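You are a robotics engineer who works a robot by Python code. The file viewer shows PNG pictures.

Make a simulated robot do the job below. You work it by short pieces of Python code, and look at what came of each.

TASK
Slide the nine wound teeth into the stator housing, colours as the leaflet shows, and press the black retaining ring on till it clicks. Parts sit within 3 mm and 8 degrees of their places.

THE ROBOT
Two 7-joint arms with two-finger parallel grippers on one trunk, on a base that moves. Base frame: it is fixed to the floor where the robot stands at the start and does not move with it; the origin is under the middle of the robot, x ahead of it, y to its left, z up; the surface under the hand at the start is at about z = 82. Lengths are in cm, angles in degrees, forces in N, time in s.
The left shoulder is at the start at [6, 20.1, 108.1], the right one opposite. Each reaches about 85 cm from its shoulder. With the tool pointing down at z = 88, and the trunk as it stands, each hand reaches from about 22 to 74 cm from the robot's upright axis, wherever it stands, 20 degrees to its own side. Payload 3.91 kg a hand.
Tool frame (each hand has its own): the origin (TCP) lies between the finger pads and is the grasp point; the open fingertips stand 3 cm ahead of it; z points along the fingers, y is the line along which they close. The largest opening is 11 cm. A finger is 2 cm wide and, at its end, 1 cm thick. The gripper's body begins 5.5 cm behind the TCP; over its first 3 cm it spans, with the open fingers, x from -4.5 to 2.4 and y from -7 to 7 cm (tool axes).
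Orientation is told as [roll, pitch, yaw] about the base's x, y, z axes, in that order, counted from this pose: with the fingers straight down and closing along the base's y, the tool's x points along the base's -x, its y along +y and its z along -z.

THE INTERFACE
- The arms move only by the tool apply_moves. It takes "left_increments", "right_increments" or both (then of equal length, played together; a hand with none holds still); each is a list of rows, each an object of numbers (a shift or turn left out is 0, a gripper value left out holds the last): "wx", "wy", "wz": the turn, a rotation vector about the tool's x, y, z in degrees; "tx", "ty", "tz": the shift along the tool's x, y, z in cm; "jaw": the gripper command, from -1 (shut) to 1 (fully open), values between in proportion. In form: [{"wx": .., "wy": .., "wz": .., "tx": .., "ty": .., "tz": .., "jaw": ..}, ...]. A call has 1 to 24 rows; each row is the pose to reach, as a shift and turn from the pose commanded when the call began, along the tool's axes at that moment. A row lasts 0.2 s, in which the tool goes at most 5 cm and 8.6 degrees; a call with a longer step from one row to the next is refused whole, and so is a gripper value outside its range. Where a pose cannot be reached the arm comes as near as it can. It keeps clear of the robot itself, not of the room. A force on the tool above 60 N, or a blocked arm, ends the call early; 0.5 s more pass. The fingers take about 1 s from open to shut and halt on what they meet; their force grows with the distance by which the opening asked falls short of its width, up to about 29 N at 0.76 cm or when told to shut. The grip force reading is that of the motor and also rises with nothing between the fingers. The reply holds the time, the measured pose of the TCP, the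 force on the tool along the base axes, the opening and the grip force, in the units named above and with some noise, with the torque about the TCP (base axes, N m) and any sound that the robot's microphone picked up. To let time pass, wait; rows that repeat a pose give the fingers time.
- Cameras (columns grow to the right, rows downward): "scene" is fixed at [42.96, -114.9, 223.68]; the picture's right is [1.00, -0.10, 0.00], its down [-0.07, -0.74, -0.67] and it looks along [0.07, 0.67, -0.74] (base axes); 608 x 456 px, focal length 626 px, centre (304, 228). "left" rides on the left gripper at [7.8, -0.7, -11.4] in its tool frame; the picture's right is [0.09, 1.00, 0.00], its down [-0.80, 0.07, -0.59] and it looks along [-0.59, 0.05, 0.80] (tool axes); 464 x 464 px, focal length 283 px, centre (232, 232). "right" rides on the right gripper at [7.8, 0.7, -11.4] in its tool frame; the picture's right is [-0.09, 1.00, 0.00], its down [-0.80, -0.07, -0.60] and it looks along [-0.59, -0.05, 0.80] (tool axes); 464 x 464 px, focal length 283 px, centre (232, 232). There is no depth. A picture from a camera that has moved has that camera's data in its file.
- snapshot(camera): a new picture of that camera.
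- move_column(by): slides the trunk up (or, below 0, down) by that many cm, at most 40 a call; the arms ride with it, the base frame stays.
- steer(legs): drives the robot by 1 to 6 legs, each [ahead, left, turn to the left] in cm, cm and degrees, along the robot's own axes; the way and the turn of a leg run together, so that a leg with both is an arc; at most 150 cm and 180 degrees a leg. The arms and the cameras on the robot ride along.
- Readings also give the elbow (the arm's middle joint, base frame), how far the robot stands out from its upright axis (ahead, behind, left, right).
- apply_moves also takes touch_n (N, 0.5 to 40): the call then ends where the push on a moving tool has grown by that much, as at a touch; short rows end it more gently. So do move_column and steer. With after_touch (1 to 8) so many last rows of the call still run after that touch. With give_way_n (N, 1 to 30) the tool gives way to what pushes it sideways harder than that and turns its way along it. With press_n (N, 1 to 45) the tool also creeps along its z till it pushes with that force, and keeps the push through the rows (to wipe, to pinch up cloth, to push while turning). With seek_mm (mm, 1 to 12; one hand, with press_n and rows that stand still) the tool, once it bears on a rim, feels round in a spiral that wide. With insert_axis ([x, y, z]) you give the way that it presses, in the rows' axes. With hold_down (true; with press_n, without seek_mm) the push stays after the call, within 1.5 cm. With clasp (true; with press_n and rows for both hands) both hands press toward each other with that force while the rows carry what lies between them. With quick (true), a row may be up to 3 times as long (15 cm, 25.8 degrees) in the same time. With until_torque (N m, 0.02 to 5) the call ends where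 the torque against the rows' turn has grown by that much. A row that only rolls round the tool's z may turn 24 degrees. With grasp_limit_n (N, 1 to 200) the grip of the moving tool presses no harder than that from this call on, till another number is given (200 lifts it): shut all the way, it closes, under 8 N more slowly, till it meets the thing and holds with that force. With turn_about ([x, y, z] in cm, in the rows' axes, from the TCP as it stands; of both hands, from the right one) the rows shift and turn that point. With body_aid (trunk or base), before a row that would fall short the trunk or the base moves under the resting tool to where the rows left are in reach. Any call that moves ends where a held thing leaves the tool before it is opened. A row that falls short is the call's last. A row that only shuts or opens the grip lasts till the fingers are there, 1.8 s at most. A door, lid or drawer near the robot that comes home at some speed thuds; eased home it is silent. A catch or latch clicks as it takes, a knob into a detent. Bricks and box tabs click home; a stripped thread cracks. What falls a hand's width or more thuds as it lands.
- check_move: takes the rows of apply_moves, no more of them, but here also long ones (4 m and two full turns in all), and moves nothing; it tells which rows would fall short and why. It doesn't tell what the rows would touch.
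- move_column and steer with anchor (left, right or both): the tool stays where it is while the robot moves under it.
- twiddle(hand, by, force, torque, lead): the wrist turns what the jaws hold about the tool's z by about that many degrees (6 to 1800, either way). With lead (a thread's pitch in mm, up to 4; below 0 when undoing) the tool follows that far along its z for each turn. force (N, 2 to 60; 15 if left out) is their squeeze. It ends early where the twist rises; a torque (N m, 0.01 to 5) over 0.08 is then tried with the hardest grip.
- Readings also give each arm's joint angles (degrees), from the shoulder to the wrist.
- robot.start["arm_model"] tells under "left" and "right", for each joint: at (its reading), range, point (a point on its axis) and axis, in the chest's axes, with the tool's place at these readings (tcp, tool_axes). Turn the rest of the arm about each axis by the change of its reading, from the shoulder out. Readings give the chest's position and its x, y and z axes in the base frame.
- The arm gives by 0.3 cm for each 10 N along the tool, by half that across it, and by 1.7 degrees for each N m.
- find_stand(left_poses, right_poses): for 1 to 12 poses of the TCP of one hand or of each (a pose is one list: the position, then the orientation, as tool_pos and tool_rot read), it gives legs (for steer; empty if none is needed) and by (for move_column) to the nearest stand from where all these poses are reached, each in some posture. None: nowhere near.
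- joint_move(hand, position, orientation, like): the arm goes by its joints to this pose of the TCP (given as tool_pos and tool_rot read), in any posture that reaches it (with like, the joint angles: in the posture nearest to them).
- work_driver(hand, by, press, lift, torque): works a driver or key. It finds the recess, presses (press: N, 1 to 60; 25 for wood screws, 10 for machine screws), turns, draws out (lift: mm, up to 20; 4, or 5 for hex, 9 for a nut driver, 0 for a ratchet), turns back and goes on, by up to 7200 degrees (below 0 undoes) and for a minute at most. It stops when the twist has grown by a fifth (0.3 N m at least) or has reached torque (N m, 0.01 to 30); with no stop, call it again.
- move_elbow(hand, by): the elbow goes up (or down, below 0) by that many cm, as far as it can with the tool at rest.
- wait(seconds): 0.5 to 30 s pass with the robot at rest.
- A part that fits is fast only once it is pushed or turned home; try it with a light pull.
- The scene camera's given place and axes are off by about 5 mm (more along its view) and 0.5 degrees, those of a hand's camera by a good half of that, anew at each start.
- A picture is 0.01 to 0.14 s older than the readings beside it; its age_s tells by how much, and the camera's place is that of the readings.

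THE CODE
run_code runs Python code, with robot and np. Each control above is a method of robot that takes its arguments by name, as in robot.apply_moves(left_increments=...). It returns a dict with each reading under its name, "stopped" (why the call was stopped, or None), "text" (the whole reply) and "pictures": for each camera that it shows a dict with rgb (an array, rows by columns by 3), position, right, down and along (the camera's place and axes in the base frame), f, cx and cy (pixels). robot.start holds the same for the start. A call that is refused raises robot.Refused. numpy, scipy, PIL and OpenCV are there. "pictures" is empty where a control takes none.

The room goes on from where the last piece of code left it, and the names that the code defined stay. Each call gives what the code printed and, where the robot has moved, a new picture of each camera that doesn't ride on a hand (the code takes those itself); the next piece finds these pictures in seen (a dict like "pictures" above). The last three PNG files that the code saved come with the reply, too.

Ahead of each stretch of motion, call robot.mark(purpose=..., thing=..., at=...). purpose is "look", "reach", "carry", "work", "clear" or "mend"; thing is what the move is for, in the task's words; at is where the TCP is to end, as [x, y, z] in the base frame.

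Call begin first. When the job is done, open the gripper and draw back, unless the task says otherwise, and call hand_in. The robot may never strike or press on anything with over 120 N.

Request:
begin()

```text
The code runs in /workdir/runs/start0.
time: 0.0
left_tool_pos: [41.46, 39.02, 109.23]
left_tool_rot: [-0.1, 0.0, 0.0]
left_wrist_force: [-0.7, 1.0, -0.7]
left_wrist_torque: [0.01, -0.01, -0.01]
left_opening: 11.01
left_grip_force: 0.1
left_joint angles: [11.9, 10.5, -5.1, 91.2, -19.1, 73.2, -12.1]
left_elbow: [11.87, 32.82, 138.74]
right_tool_pos: [37.55, -3.59, 115.36]
right_tool_rot: [0.0, 0.1, 0.0]
right_wrist_force: [0.3, 0.1, 0.5]
right_wrist_torque: [-0.01, -0.01, 0.0]
right_opening: 11.01
right_grip_force: 0.1
right_joint angles: [-41.1, 19.0, -3.3, 92.5, -14.8, 81.3, 41.7]
right_elbow: [14.32, -24.35, 140.86]
trunk travel left (down, up): [-52.5, 6.5]
robot x, y, heading: [0.02, 0.29, 0.3]
stands out: [45.9, 28.7, 46.1, 31.2]
chest position: [0.25, 0.12, 108.16]
chest axes: [[1.0, 0.0, -0.0014], [0.0, 1.0, -0.0007], [0.0014, 0.0007, 1.0]]
at 0 s; pictures: scene
```

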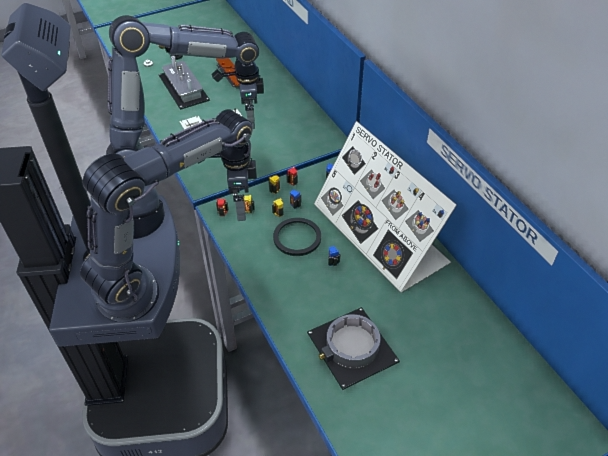

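```python
from PIL import Image
import cv2
print(robot.start.keys())
print(robot.start['arm_model'])
def save(p,name,scale=2,box=None):
    im=Image.fromarray(p['rgb'])
    if box: im=im.crop(box)
    im=im.resize((int(im.width*scale),int(im.height*scale)),Image.LANCZOS)
    im.save(name)
P={}
for c in ['scene','left','right']:
    r=robot.snapshot(camera=c)
    P[c]=r['pictures'][c]
    print({k:v for k,v in P[c].items() if k!='rgb'})
save(P['scene'],'s.png',4,(180,100,480,400))
save(P['left'],'l.png',2)
save(P['right'],'r.png',2)
print(r['text'])
```

```text
dict_keys(['stopped', 'text', 'time', 'left_tool_pos', 'left_tool_rot', 'left_wrist_force', 'left_wrist_torque', 'left_opening', 'left_grip_force', 'left_joint angles', 'left_elbow', 'right_tool_pos', 'right_tool_rot', 'right_wrist_force', 'right_wrist_torque', 'right_opening', 'right_grip_force', 'right_joint angles', 'right_elbow', 'trunk travel left (down, up)', 'robot x, y, heading', 'stands out', 'chest position', 'chest axes', 'pictures', 'arm_model'])
{'left': {'at': [11.92, 10.5, -5.07, 91.24, -19.07, 73.17, -12.12], 'range': [[-129.0, 129.0], [-84.0, 118.0], [-147.0, 147.0], [2.0, 152.0], [-164.0, 164.0], [-115.0, 115.0], [-172.0, 172.0]], 'point': [[5.87, 14.55, -15.08], [5.84, 20.06, 0.05], [7.64, 23.83, 9.29], [11.83, 32.63, 30.85], [21.17, 34.64, 27.97], [41.04, 38.91, 21.87], [41.05, 38.91, 14.87]], 'axis': [[-0.0013, 0.3422, 0.9396], [-0.2061, 0.9194, -0.3351], [-0.1769, -0.3719, -0.9113], [-0.2904, 0.9044, -0.3127], [-0.9364, -0.2012, 0.2877], [-0.21, 0.9777, 0.0003], [-0.0019, -0.0007, 1.0]], 'slides': [False, False, False, False, False, False, False], 'tcp': [41.08, 38.92, 1.37], 'tool_axes': [[-1.0, 0.0, -0.0019], [0.0, 1.0, 0.0007], [0.0019, 0.0007, -1.0]]}, 'right': {'at': [-41.08, 19.04, -3.33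, 92.51, -14.83, 81.33, 41.74], 'range': [[-129.0, 129.0], [-84.0, 118.0], [-147.0, 147.0], [2.0, 152.0], [-164.0, 164.0], [-115.0, 115.0], [-172.0, 172.0]], 'point': [[5.87, -14.69, -15.1], [5.84, -20.22, 0.02], [8.32, -21.47, 9.77], [14.11, -24.39, 32.52], [21.48, -17.82, 31.04], [37.14, -3.86, 27.88], [37.16, -3.86, 20.88]], 'axis': [[0.0013, 0.3436, -0.9391], [-0.6575, 0.7079, 0.2581], [0.2446, -0.1234, 0.9618], [-0.615, 0.7471, 0.2523], [0.7382, 0.6579, -0.1489], [-0.6655, 0.7465, -0.0009], [0.002, 0.0006, -1.0]], 'slides': [False, False, False, False, False, False, False], 'tcp': [37.19, -3.85, 7.38], 'tool_axes': [[-1.0, 0.0004, -0.002], [0.0004, 1.0, 0.0006], [0.002, 0.0006, -1.0]]}}
{'position': array([  42.96, -114.9 ,  223.68]), 'right': array([ 0.9951, -0.0984,  0.    ]), 'down': array([-0.0727, -0.7352, -0.674 ]), 'along': array([ 0.0663,  0.6707, -0.7388]), 'f': 626.4, 'cx': 304.0, 'cy': 228.0, 'age_s': 0.125}
{'position': array([ 33.55,  38.44, 120.66]), 'right': array([-0.087 ,  0.9962, -0.0026]), 'down': array([0.8013, 0.0715, 0.594 ]), 'along': array([ 0.592 ,  0.0497, -0.8044]), 'f': 282.9, 'cx': 232.0, 'cy': 232.0, 'age_s': 0.109}
{'position': array([ 29.62,  -3.11, 126.77]), 'right': array([ 0.0881,  0.9961, -0.0014]), 'down': array([ 0.8005, -0.07  ,  0.5952]), 'along': array([ 0.5929, -0.0535, -0.8036]), 'f': 282.9, 'cx': 232.0, 'cy': 232.0, 'age_s': 0.133}
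taken
at 0 s; pictures: s.png, l.png, r.png
```

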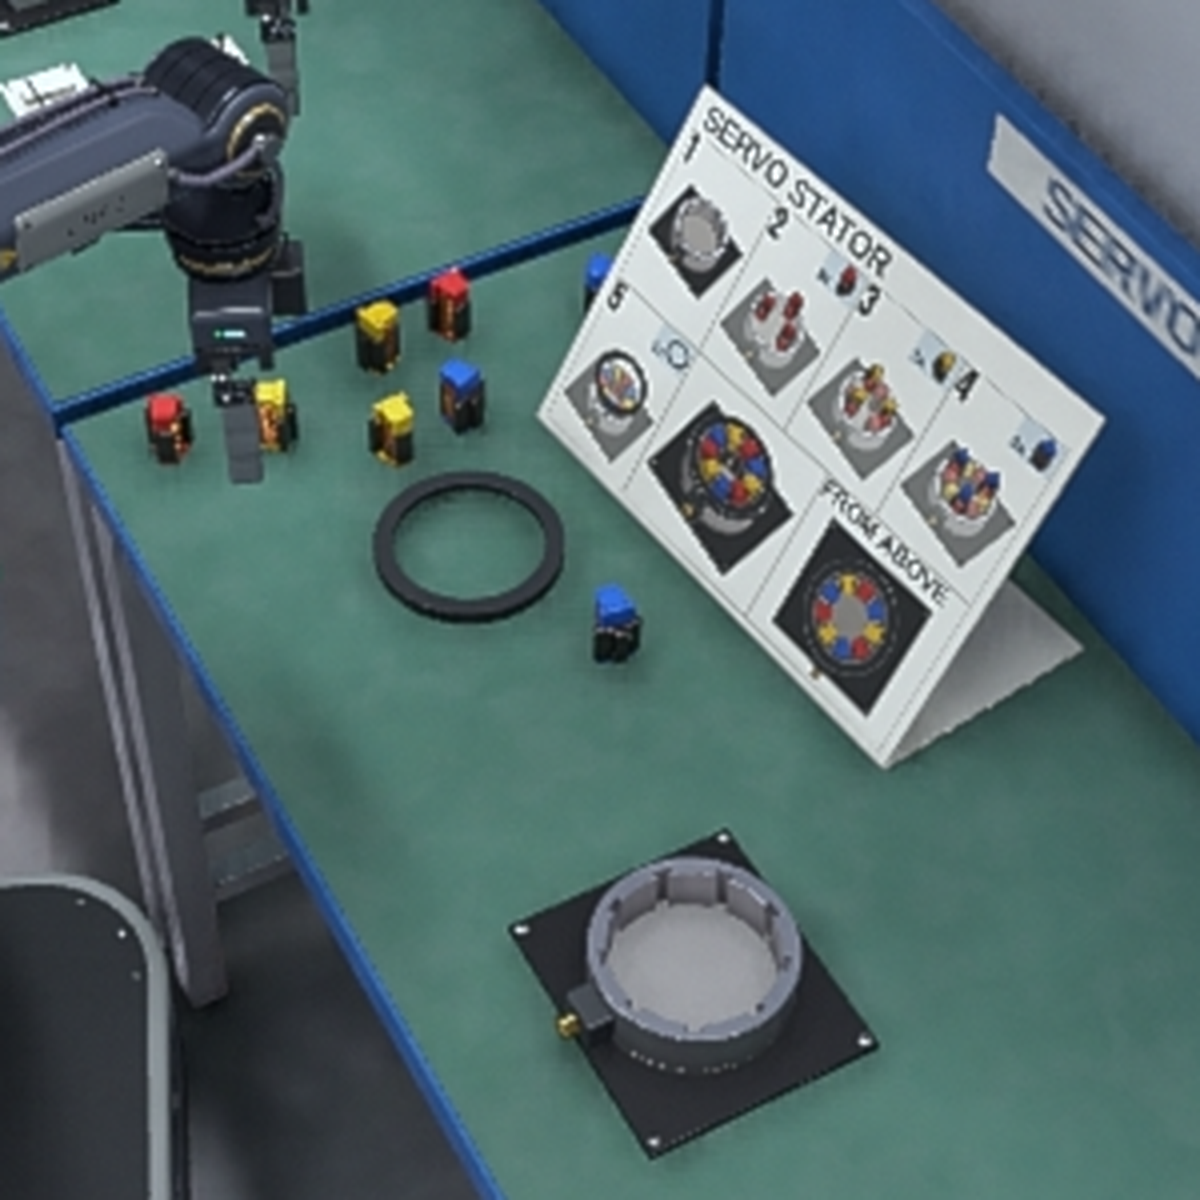

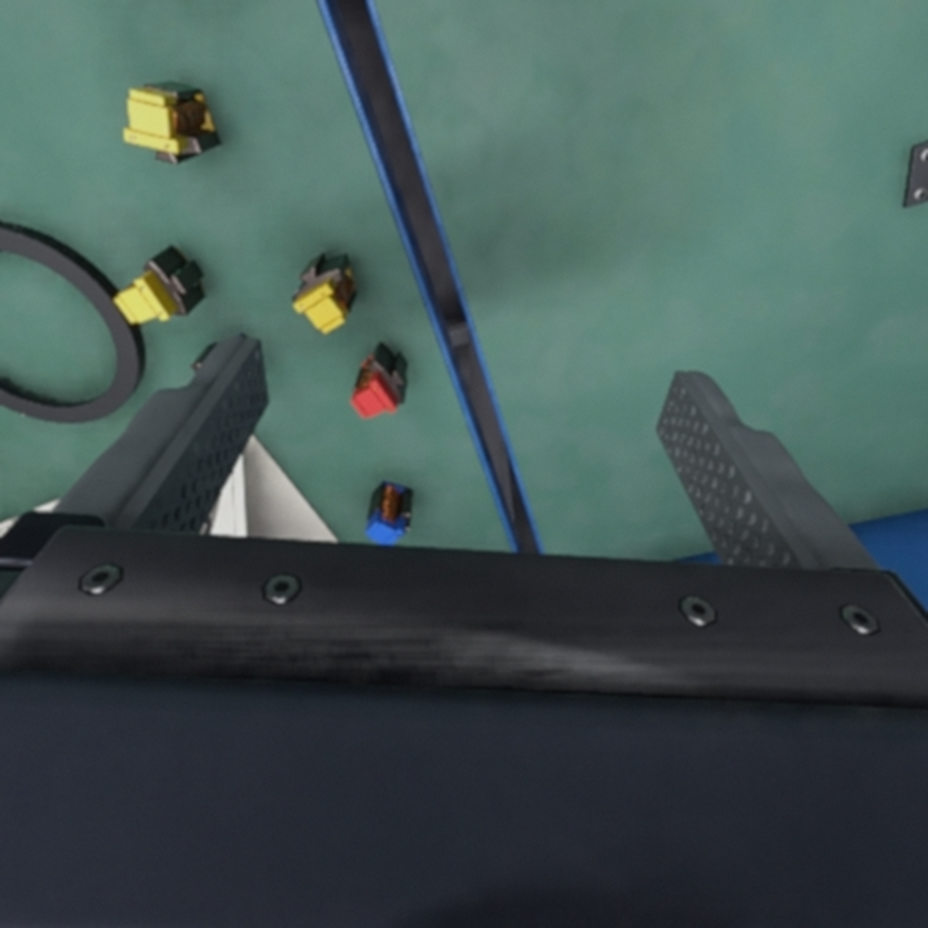

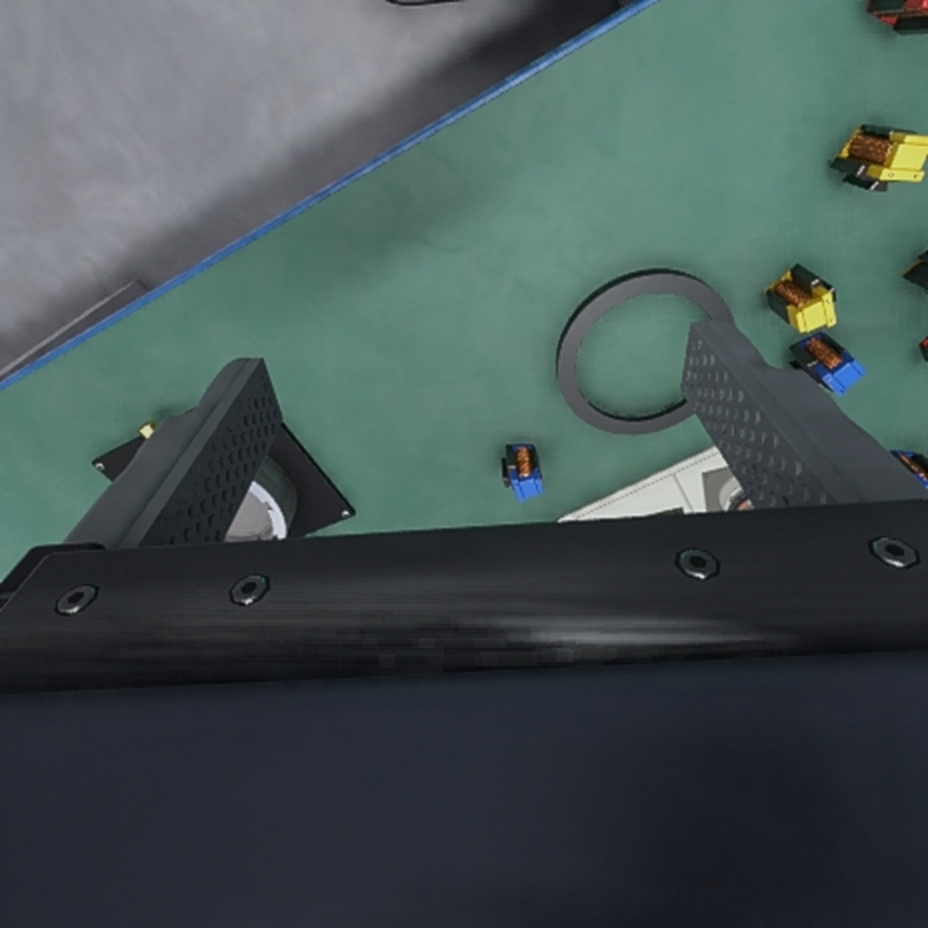

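```python
def avg(c,n=8):
    L=[robot.snapshot(camera=c)['pictures'][c] for i in range(n)]
    p=dict(L[-1]); 
    p['f32']=np.mean([l['rgb'].astype(np.float32) for l in L],0)
    p['rgb']=p['f32'].round().astype(np.uint8)
    print('noise',np.std(L[0]['rgb'].astype(float)-L[-1]['rgb']))
    return p
S0=avg('scene',12)
save(S0,'s.png',2.5)
save(S0,'s2.png',8,(310,115,465,295))
save(S0,'s3.png',10,(300,300,410,395))
def ray(p,u,v):
    d=p['along']+p['right']*(u-p['cx'])/p['f']+p['down']*(v-p['cy'])/p['f']
    return d/np.linalg.norm(d)
def onz(p,u,v,z):
    d=ray(p,u,v); t=(z-p['position'][2])/d[2]
    return p['position']+t*d
def proj(p,X):
    X=np.asarray(X,float)-p['position']
    z=X@p['along']
    return np.stack([p['cx']+p['f']*(X@p['right'])/z,p['cy']+p['f']*(X@p['down'])/z],-1)
for n,(u,v) in dict(r1=(222,213),y1=(249,210),y2=(274,191),r2=(292,183),b1=(295,206),y3=(278,214),b3=(334,263),ring=(297,238),house=(353,348),leafL=(315,204),leafR=(401,292),leafB=(450,262),edge1=(195,207),edge2=(334,456)).items():
    print(n,onz(S0,u,v,82).round(1))
```

```text
noise 1.081672379050036
r1 [30.8 22.6 82. ]
y1 [39.2 23.  82. ]
y2 [47.6 30.8 82. ]
r2 [53.7 34.  82. ]
b1 [53.8 23.4 82. ]
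y3 [48.2 20.4 82. ]
b3 [63.  -0.9 82. ]
ring [53.2  9.9 82. ]
house [ 64.2 -29.7  82. ]
leafL [60.2 23.6 82. ]
leafR [ 80.3 -13.1  82. ]
leafB [96.7 -3.8 82. ]
edge1 [22.3 26.  82. ]
edge2 [ 55.6 -57.5  82. ]
at 0 s; pictures: s.png, s2.png, s3.png
```

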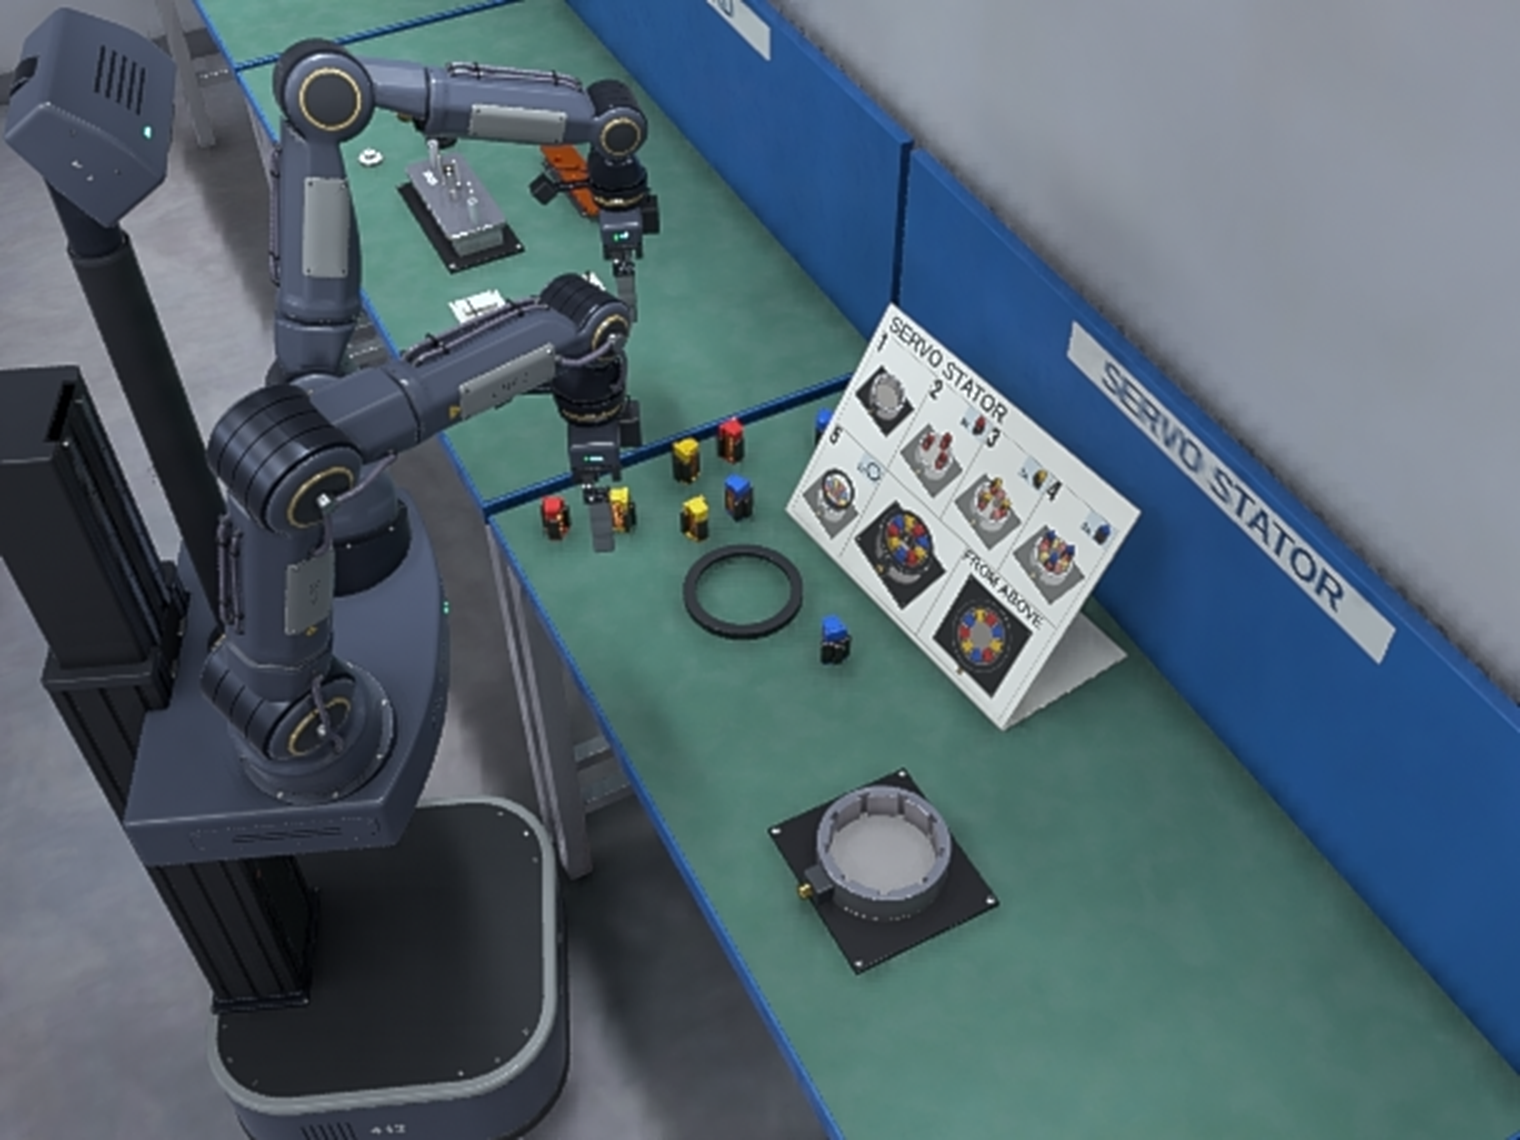

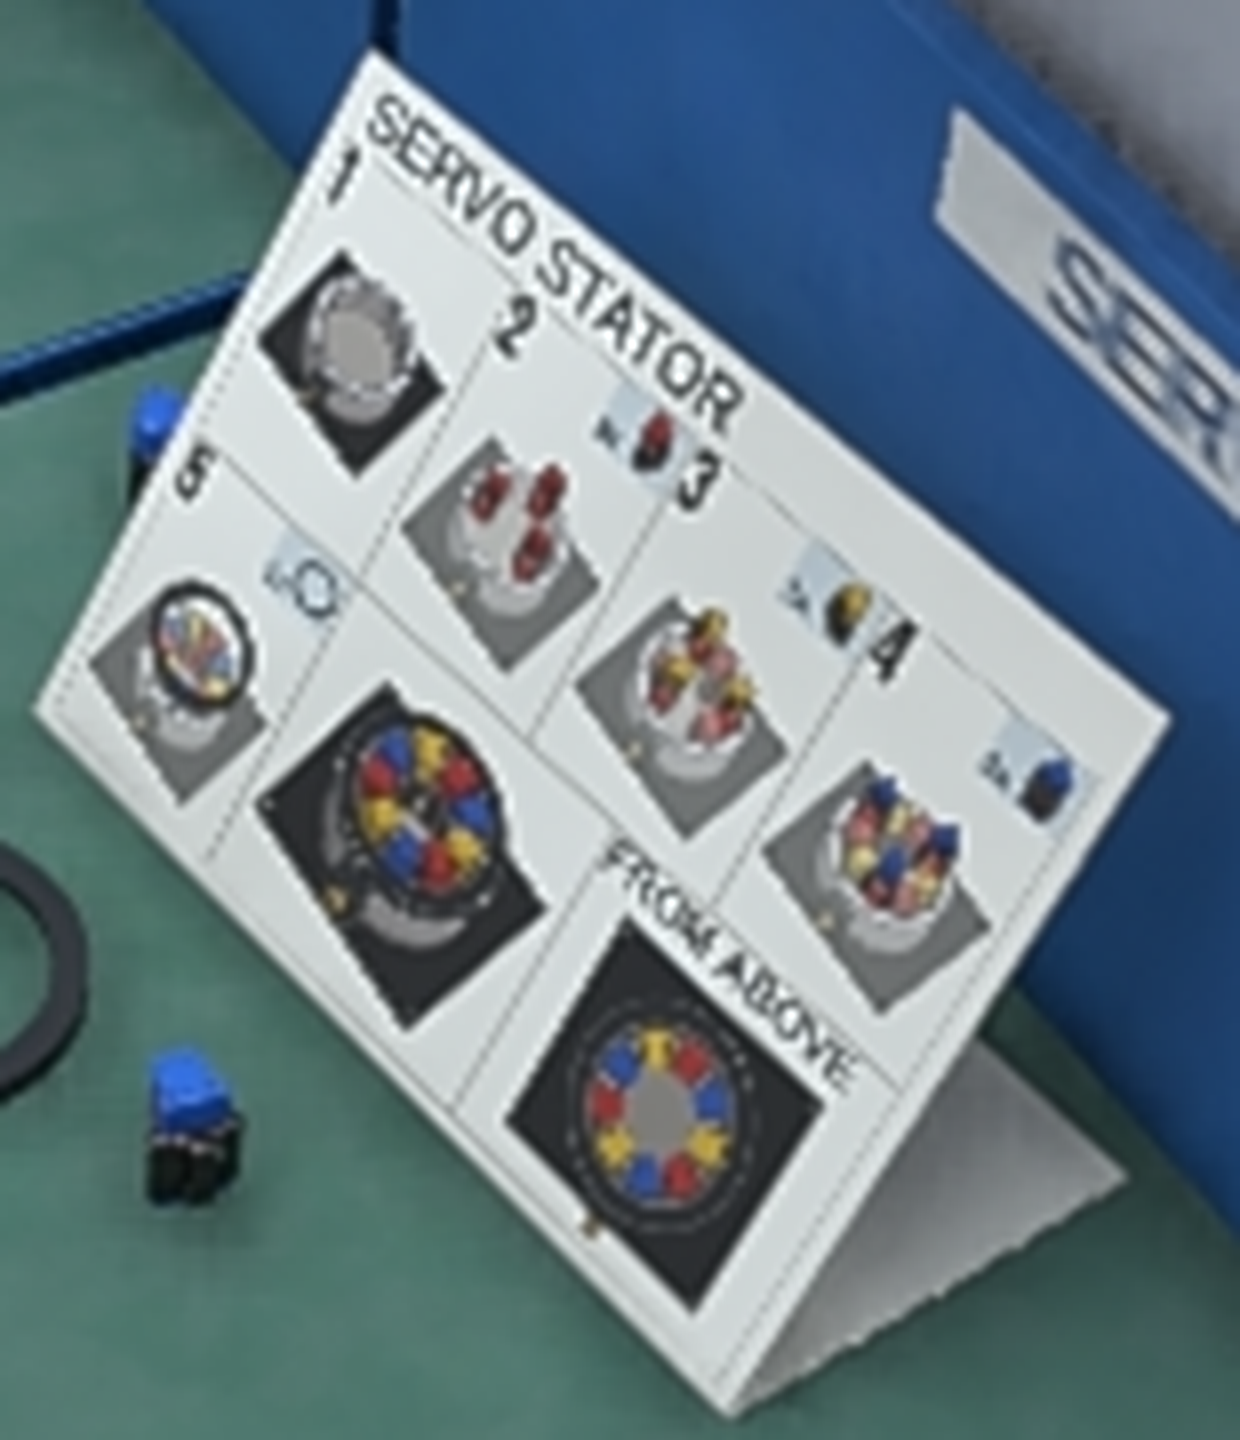

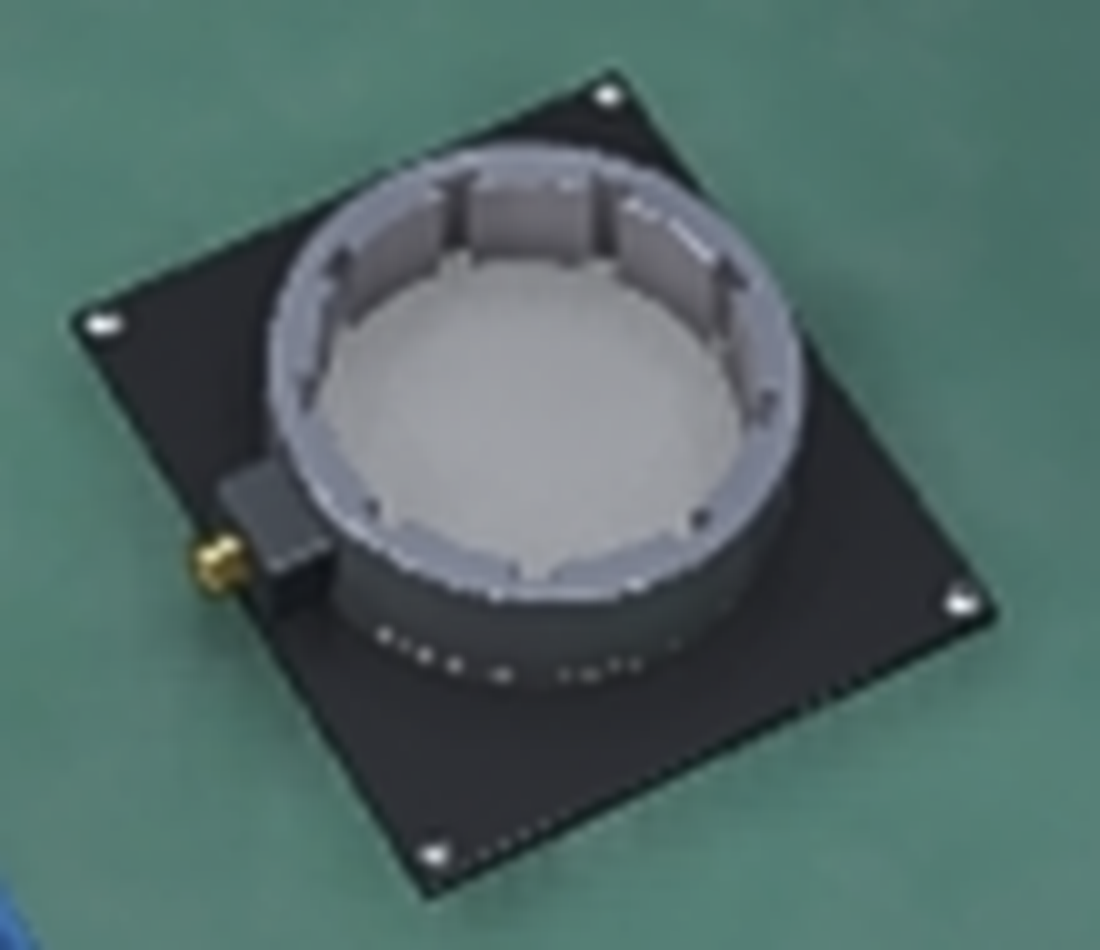

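```python
L0=avg('left',8); R0=avg('right',8)
src=np.float32([[310+372/8,115+47/8],[310+1172/8,115+718/8],[310+730/8,115+1420/8],[310+33/8,115+712/8]])-0.5
dst=np.float32([[0,0],[1400,0],[1400,1000],[0,1000]])
H=cv2.getPerspectiveTransform(src,dst)
Image.fromarray(cv2.warpPerspective(S0['rgb'],H,(1400,1000),flags=cv2.INTER_CUBIC)).save('leaf.png')
def topview(p,z,x0,x1,y0,y1,s):
    # image: up = +x, left = +y
    xs=np.arange(x1,x0,-1/s)-0.5/s; ys=np.arange(y1,y0,-1/s)-0.5/s
    X,Y=np.meshgrid(xs,ys,indexing='ij')
    Pn=np.stack([X,Y,np.full_like(X,z)],-1)
    uv=proj(p,Pn).astype(np.float32)-0.5
    bad=((Pn-p['position'])@p['along'])<=0
    uv[bad]=-10
    return cv2.remap(p['rgb'],uv[...,0],uv[...,1],cv2.INTER_CUBIC)
tv=[topview(p,82,15,110,-60,50,6) for p in (S0,L0,R0)]
Image.fromarray(np.vstack([np.hstack(tv[:2]),np.hstack([tv[2],tv[2]*0])])).save('tv.png')
a=Image.fromarray(L0['rgb']).crop((40,20,240,290)).resize((1000,1350),Image.LANCZOS)
a.save('l.png')
```

```text
noise 1.1596486621449706
noise 1.1038412468634973
at 0 s; pictures: leaf.png, tv.png, l.png
```

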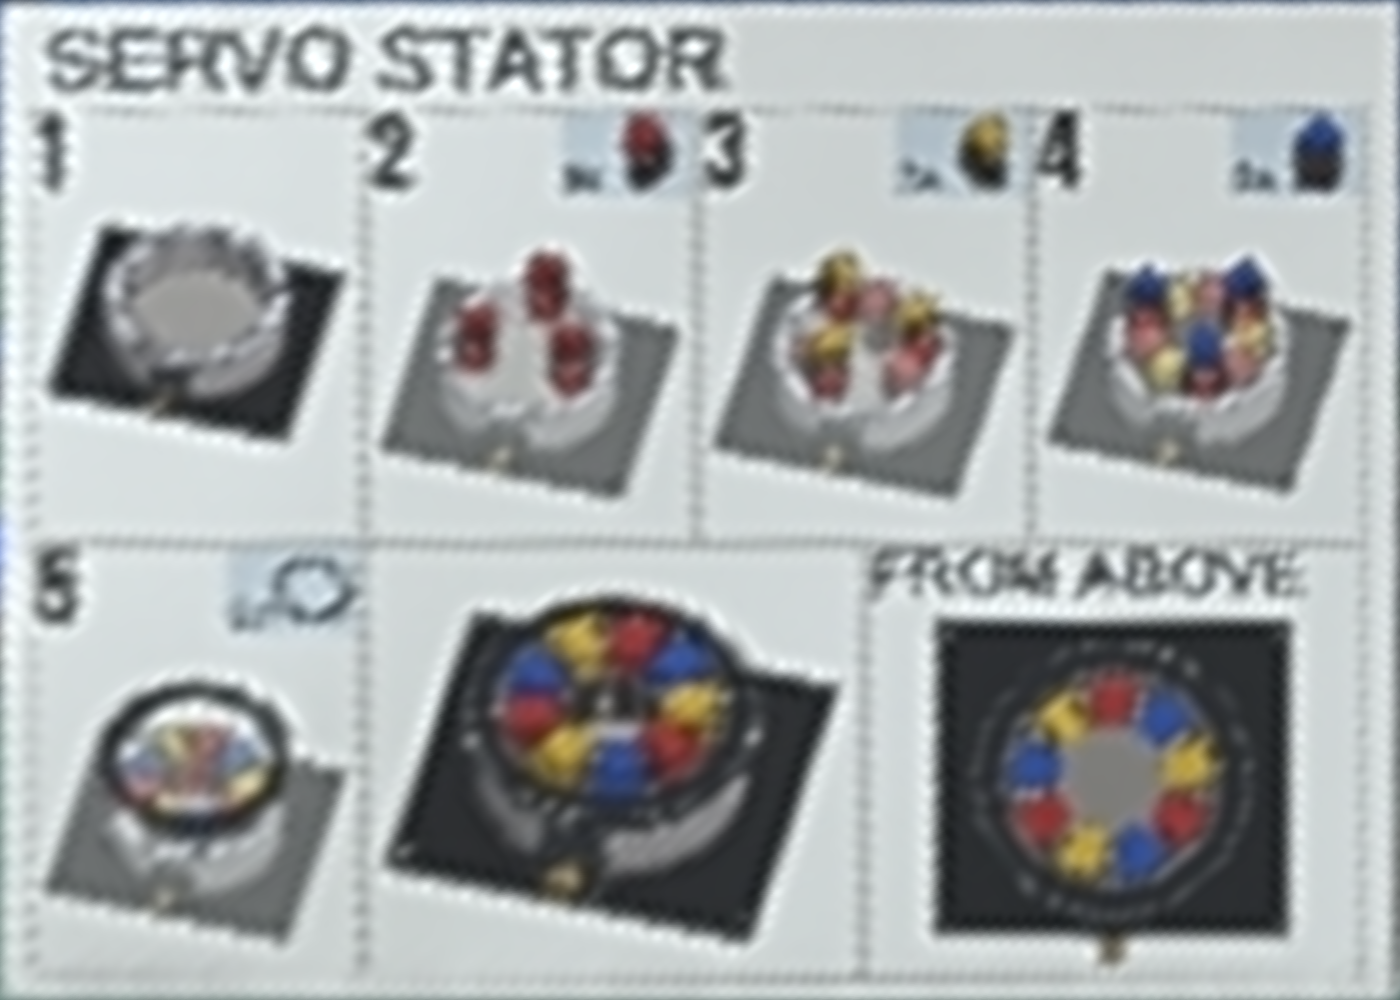

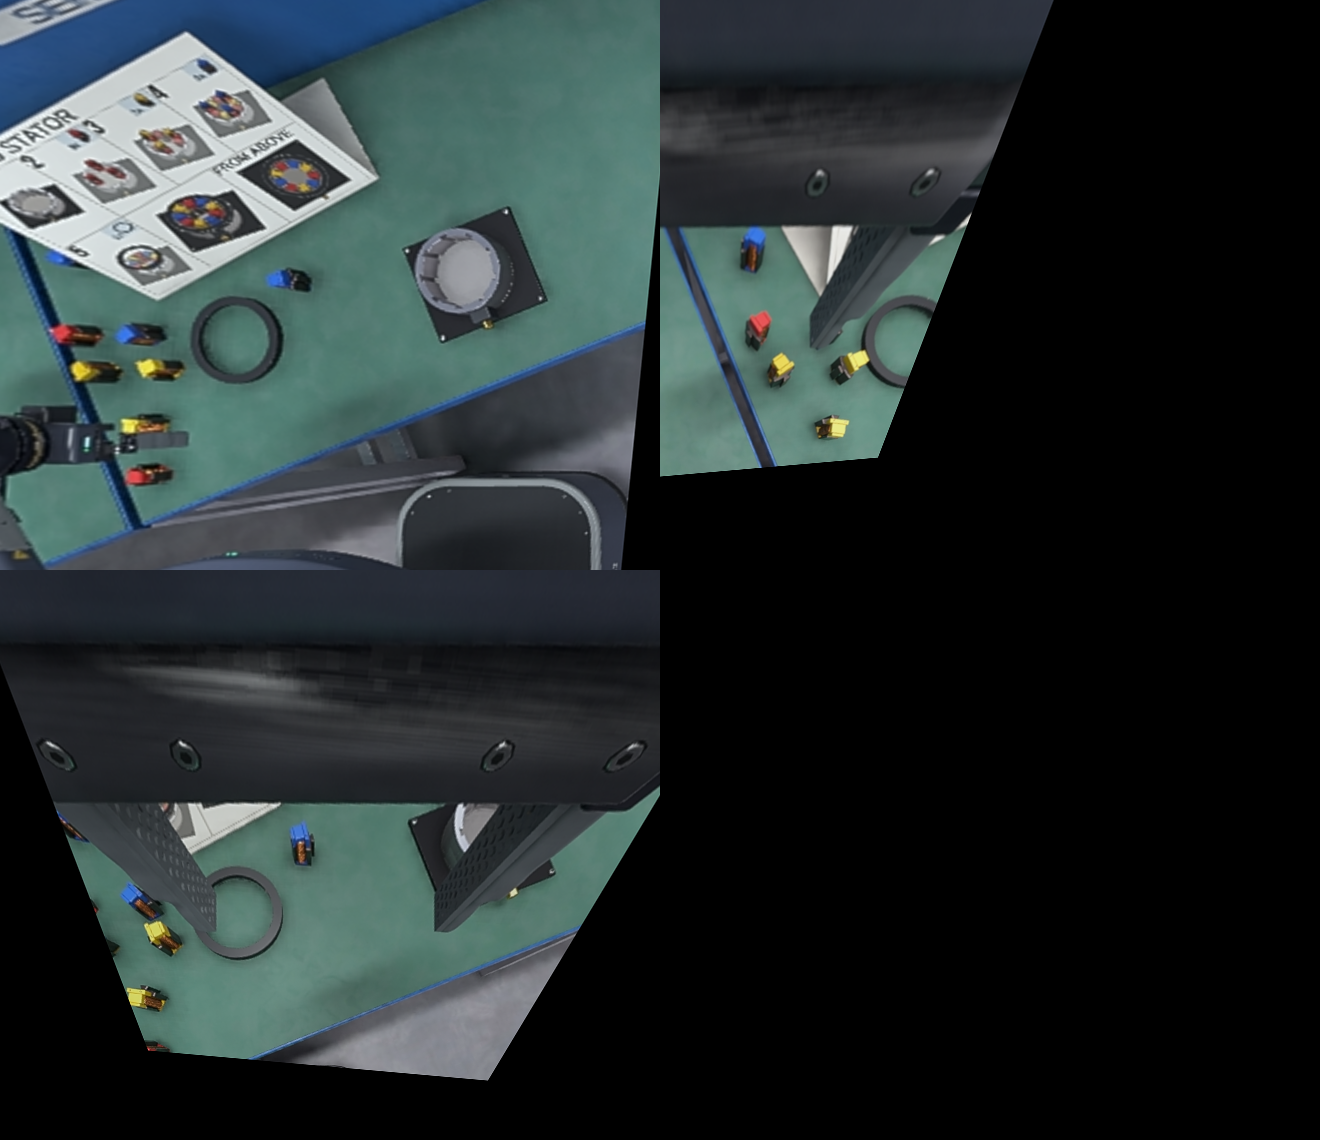

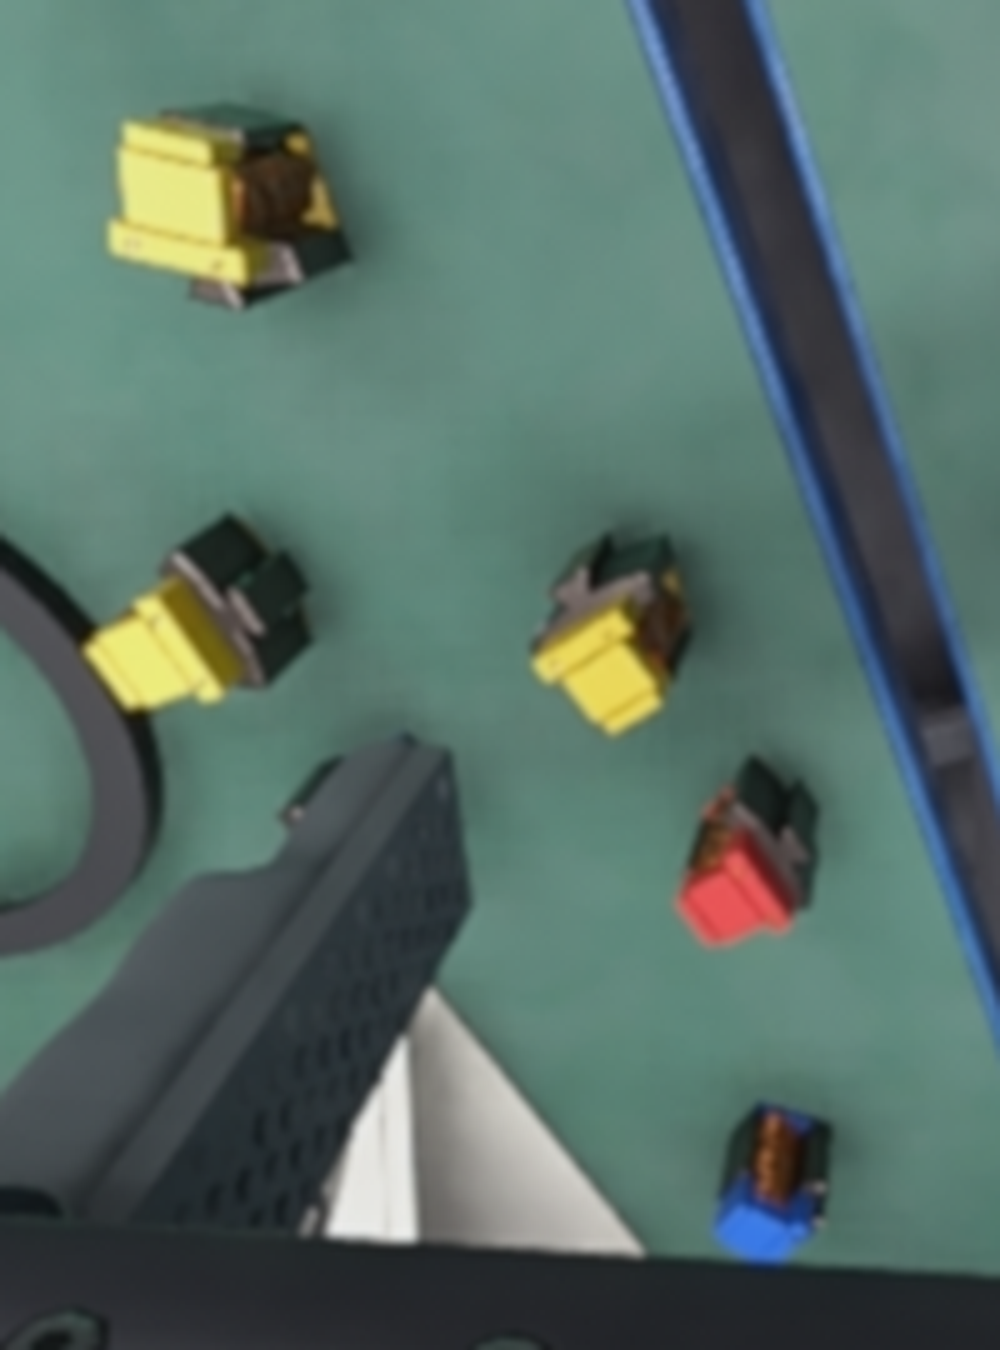

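```python
from scipy.spatial.transform import Rotation as Rot, Slerp
R0m=np.diag([-1.,1,-1])
def rpy2R(r): return Rot.from_euler('xyz',r,degrees=True).as_matrix()@R0m
def R2rpy(R): return Rot.from_matrix(R@R0m).as_euler('xyz',degrees=True)
def yawR(y): return rpy2R([0,0,y])
last=robot.wait(seconds=0.5) if False else robot.start
def pose(h,r=None):
    r=r or last
    return np.array(r[h+'_tool_pos'],float),rpy2R(r[h+'_tool_rot'])
CMD={h:pose(h) for h in ('left','right')}
def mkrows(h,poses,jaws=None):
    p0,Ra=CMD[h]; rows=[]
    for i,(p,R) in enumerate(poses):
        t=Ra.T@(np.asarray(p)-p0); w=Rot.from_matrix(Ra.T@R).as_rotvec(degrees=True)
        d=dict(tx=float(t[0]),ty=float(t[1]),tz=float(t[2]),wx=float(w[0]),wy=float(w[1]),wz=float(w[2]))
        if jaws is not None and jaws[i] is not None: d['jaw']=float(jaws[i])
        rows.append(d)
    return rows
def brief(r,h):
    print('t',r['time'],'stop',r['stopped'],'pos',r[h+'_tool_pos'],'rot',r[h+'_tool_rot'],'F',r[h+'_wrist_force'],'T',r[h+'_wrist_torque'],'open',r[h+'_opening'],'grip',r[h+'_grip_force'],'q',r[h+'_joint angles'])
def run(h,poses,jaws=None,verbose=False,**kw):
    global last
    r=robot.apply_moves(**{h+'_increments':mkrows(h,poses,jaws)},**kw)
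    last=r
    if r['stopped'] or kw.get('press_n') or kw.get('give_way_n'): CMD[h]=pose(h,r)
    else: CMD[h]=(np.array(poses[-1][0],float),poses[-1][1])
    if verbose: print(r['text'])
    else: brief(r,h)
    return r
def ease(n):
    s=np.arange(1,n+1)/n
    return 0.5*s+0.5*(3*s**2-2*s**3)
def line(h,p,R,n=None,step=3.5,astep=6.5):
    p0,Ra=CMD[h]; p=np.array(p,float)
    rv=Rot.from_matrix(R@Ra.T).as_rotvec()
    if n is None: n=int(max(2,np.ceil(np.linalg.norm(p-p0)/step),np.ceil(np.degrees(np.linalg.norm(rv))/astep)))
    return [(p0+(p-p0)*s,Rot.from_rotvec(rv*s).as_matrix()@Ra) for s in ease(n)]
def tri(obs):
    A=np.zeros((3,3)); b=np.zeros(3)
    for p,u,v in obs:
        d=ray(p,u,v); M=np.eye(3)-np.outer(d,d); A+=M; b+=M@p['position']
    X=np.linalg.solve(A,b)
    return X,[ (proj(p,X)-[u,v]).round(1) for p,u,v in obs]
# leaflet pose from its corners
K=np.array([[S0['f'],0,S0['cx']],[0,S0['f'],S0['cy']],[0,0,1]])
BL=onz(S0,*(src[3]+.5),82.2); BR=onz(S0,*(src[2]+.5),82.2)
e=(BR-BL)/np.linalg.norm(BR-BL)
for B,c in ((BL,src[0]),(BR,src[1])):
    d=ray(S0,*(c+.5)); t=((B-S0['position'])@e)/(d@e)
    print('top',(S0['position']+t*d).round(1))
print(BL,BR)
print('leg',onz(S0,232,350,0), 'base corner',onz(S0,222,340,28),onz(S0,225,425,28))
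robot.mark(purpose='look',thing='the ninth wound tooth (red)',at=[52,37,112])
r=run('left',line('left',[52,37,112],yawR(0)),verbose=True)
L1=r['pictures'].get('left') or avg('left',4)
print(r['pictures'].keys())
save(L1,'l.png',2.5)
```

```text
top [ 72.9  30.7 108.5]
top [ 93.1  -6.3 108.7]
[59.86078188 23.46491933 82.2       ] [ 80.30029954 -13.41686987  82.2       ]
leg [ 2.69595340e+01  2.36212278e+01 -2.84217094e-14] base corner [25.43395001 10.82909482 28.        ] [ 26.07036762 -21.89496862  28.        ]
time: 1.9
left_tool_pos: [51.82, 37.05, 112.13]
left_tool_rot: [-0.2, 0.0, 0.0]
left_wrist_force: [0.4, -0.1, 0.3]
left_wrist_torque: [0.03, -0.02, -0.02]
left_opening: 11.01
left_grip_force: 0.1
left_joint angles: [7.2, 26.4, -3.1, 66.0, -18.4, 84.3, -8.6]
left_elbow: [20.82, 32.46, 136.23]
right_tool_pos: [37.55, -3.62, 115.36]
right_tool_rot: [-0.1, 0.1, 0.0]
right_wrist_force: [-0.3, 0.1, 0.3]
right_wrist_torque: [-0.02, -0.01, 0.02]
right_opening: 11.01
right_grip_force: 0.0
right_joint angles: [-41.1, 19.0, -3.3, 92.5, -14.8, 81.4, 41.8]
right_elbow: [14.32, -24.35, 140.86]
left joints allow a turn about the tool's z of: [170.0, -220.0]
trunk travel left (down, up): [-52.5, 6.5]
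robot x, y, heading: [0.02, 0.29, 0.3]
stands out: [56.3, 28.7, 44.0, 31.2]
chest position: [0.28, 0.11, 108.16]
chest axes: [[1.0, -0.0001, -0.0017], [0.0001, 1.0, -0.0007], [0.0017, 0.0007, 1.0]]
noise 1.3212224971892936
dict_keys([])
at 2 s; pictures: scene, l.png
```

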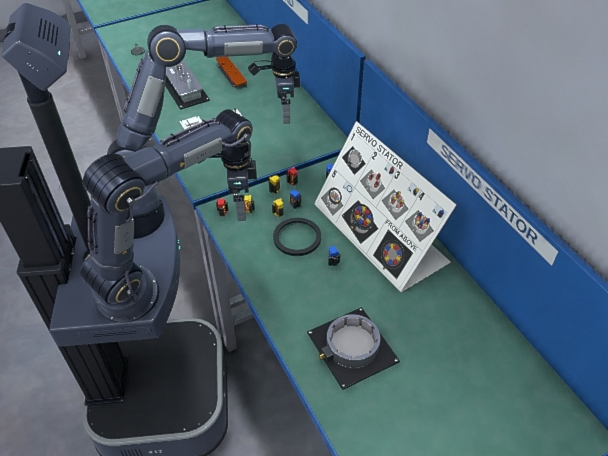

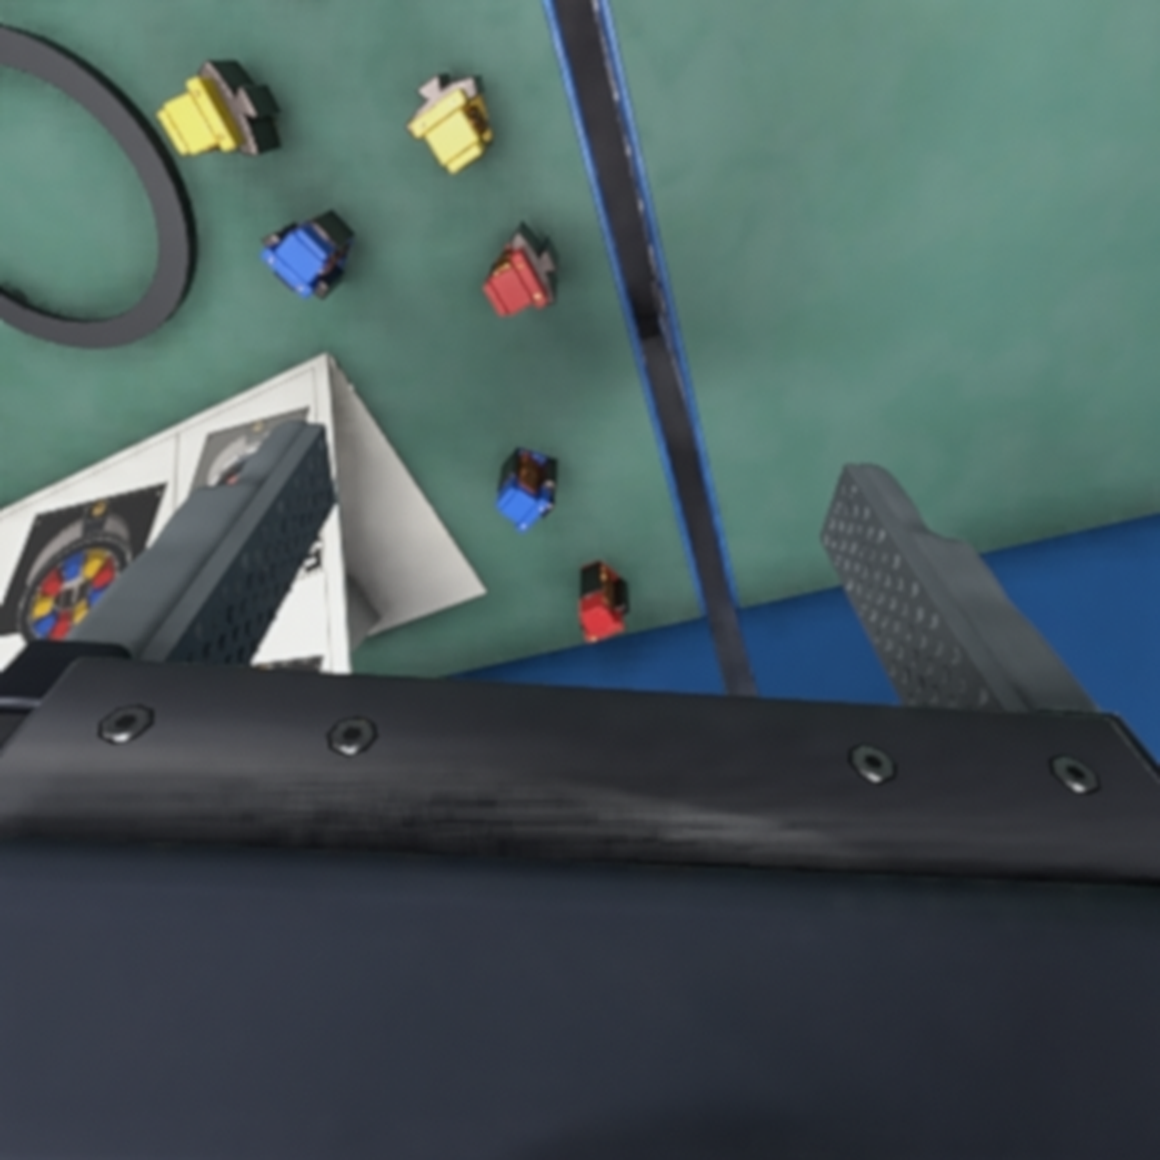

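```python
L1=avg('left',10)
for n,(u,v,z) in dict(r3top=(602,622,87.5),r3bot=(603,572,82),b2top=(522,507,87.5),r2top=(512,290,87.5),wall1=(640,628,82),wall2=(1160,513,82),leafback=(486,592,82),leaffront=(328,353,82)).items():
    print(n,onz(L1,u/2.5,v/2.5,z).round(1))
print(tri([(L1,512/2.5,290/2.5),(L0,40+730/5,20+900/5),(S0,180+450/4,100+282/4)]))
print(tri([(L1,453/2.5,137/2.5),(L0,40+608/5,20+682/5),(S0,180+377/4,100+315/4)]))
save(L1,'l.png',8,(55,10,235,140))
save(L1,'l2.png',12,(185,170,265,265))
save(R0,'r.png',10,(370,50,464,205))
```

```text
noise 2.7633488681341984
r3top [73.6 40.5 87.5]
r3bot [73.5 40.7 82. ]
b2top [65.3 34.9 87.5]
r2top [53.2 33.9 87.5]
wall1 [78.5 44.1 82. ]
wall2 [65.2 77.8 82. ]
leafback [76.1 32.3 82. ]
leaffront [59.1 22.8 82. ]
(array([53.52362822, 33.90003021, 87.29700933]), [array([0.2, 2.4]), array([0.6, 1.5]), array([-1.4,  0.7])])
(array([47.48895816, 30.99317299, 87.15883076]), [array([-0.8,  3.8]), array([1. , 0.4]), array([-1.3,  0.2])])
at 2 s; pictures: l.png, l2.png, r.png
```

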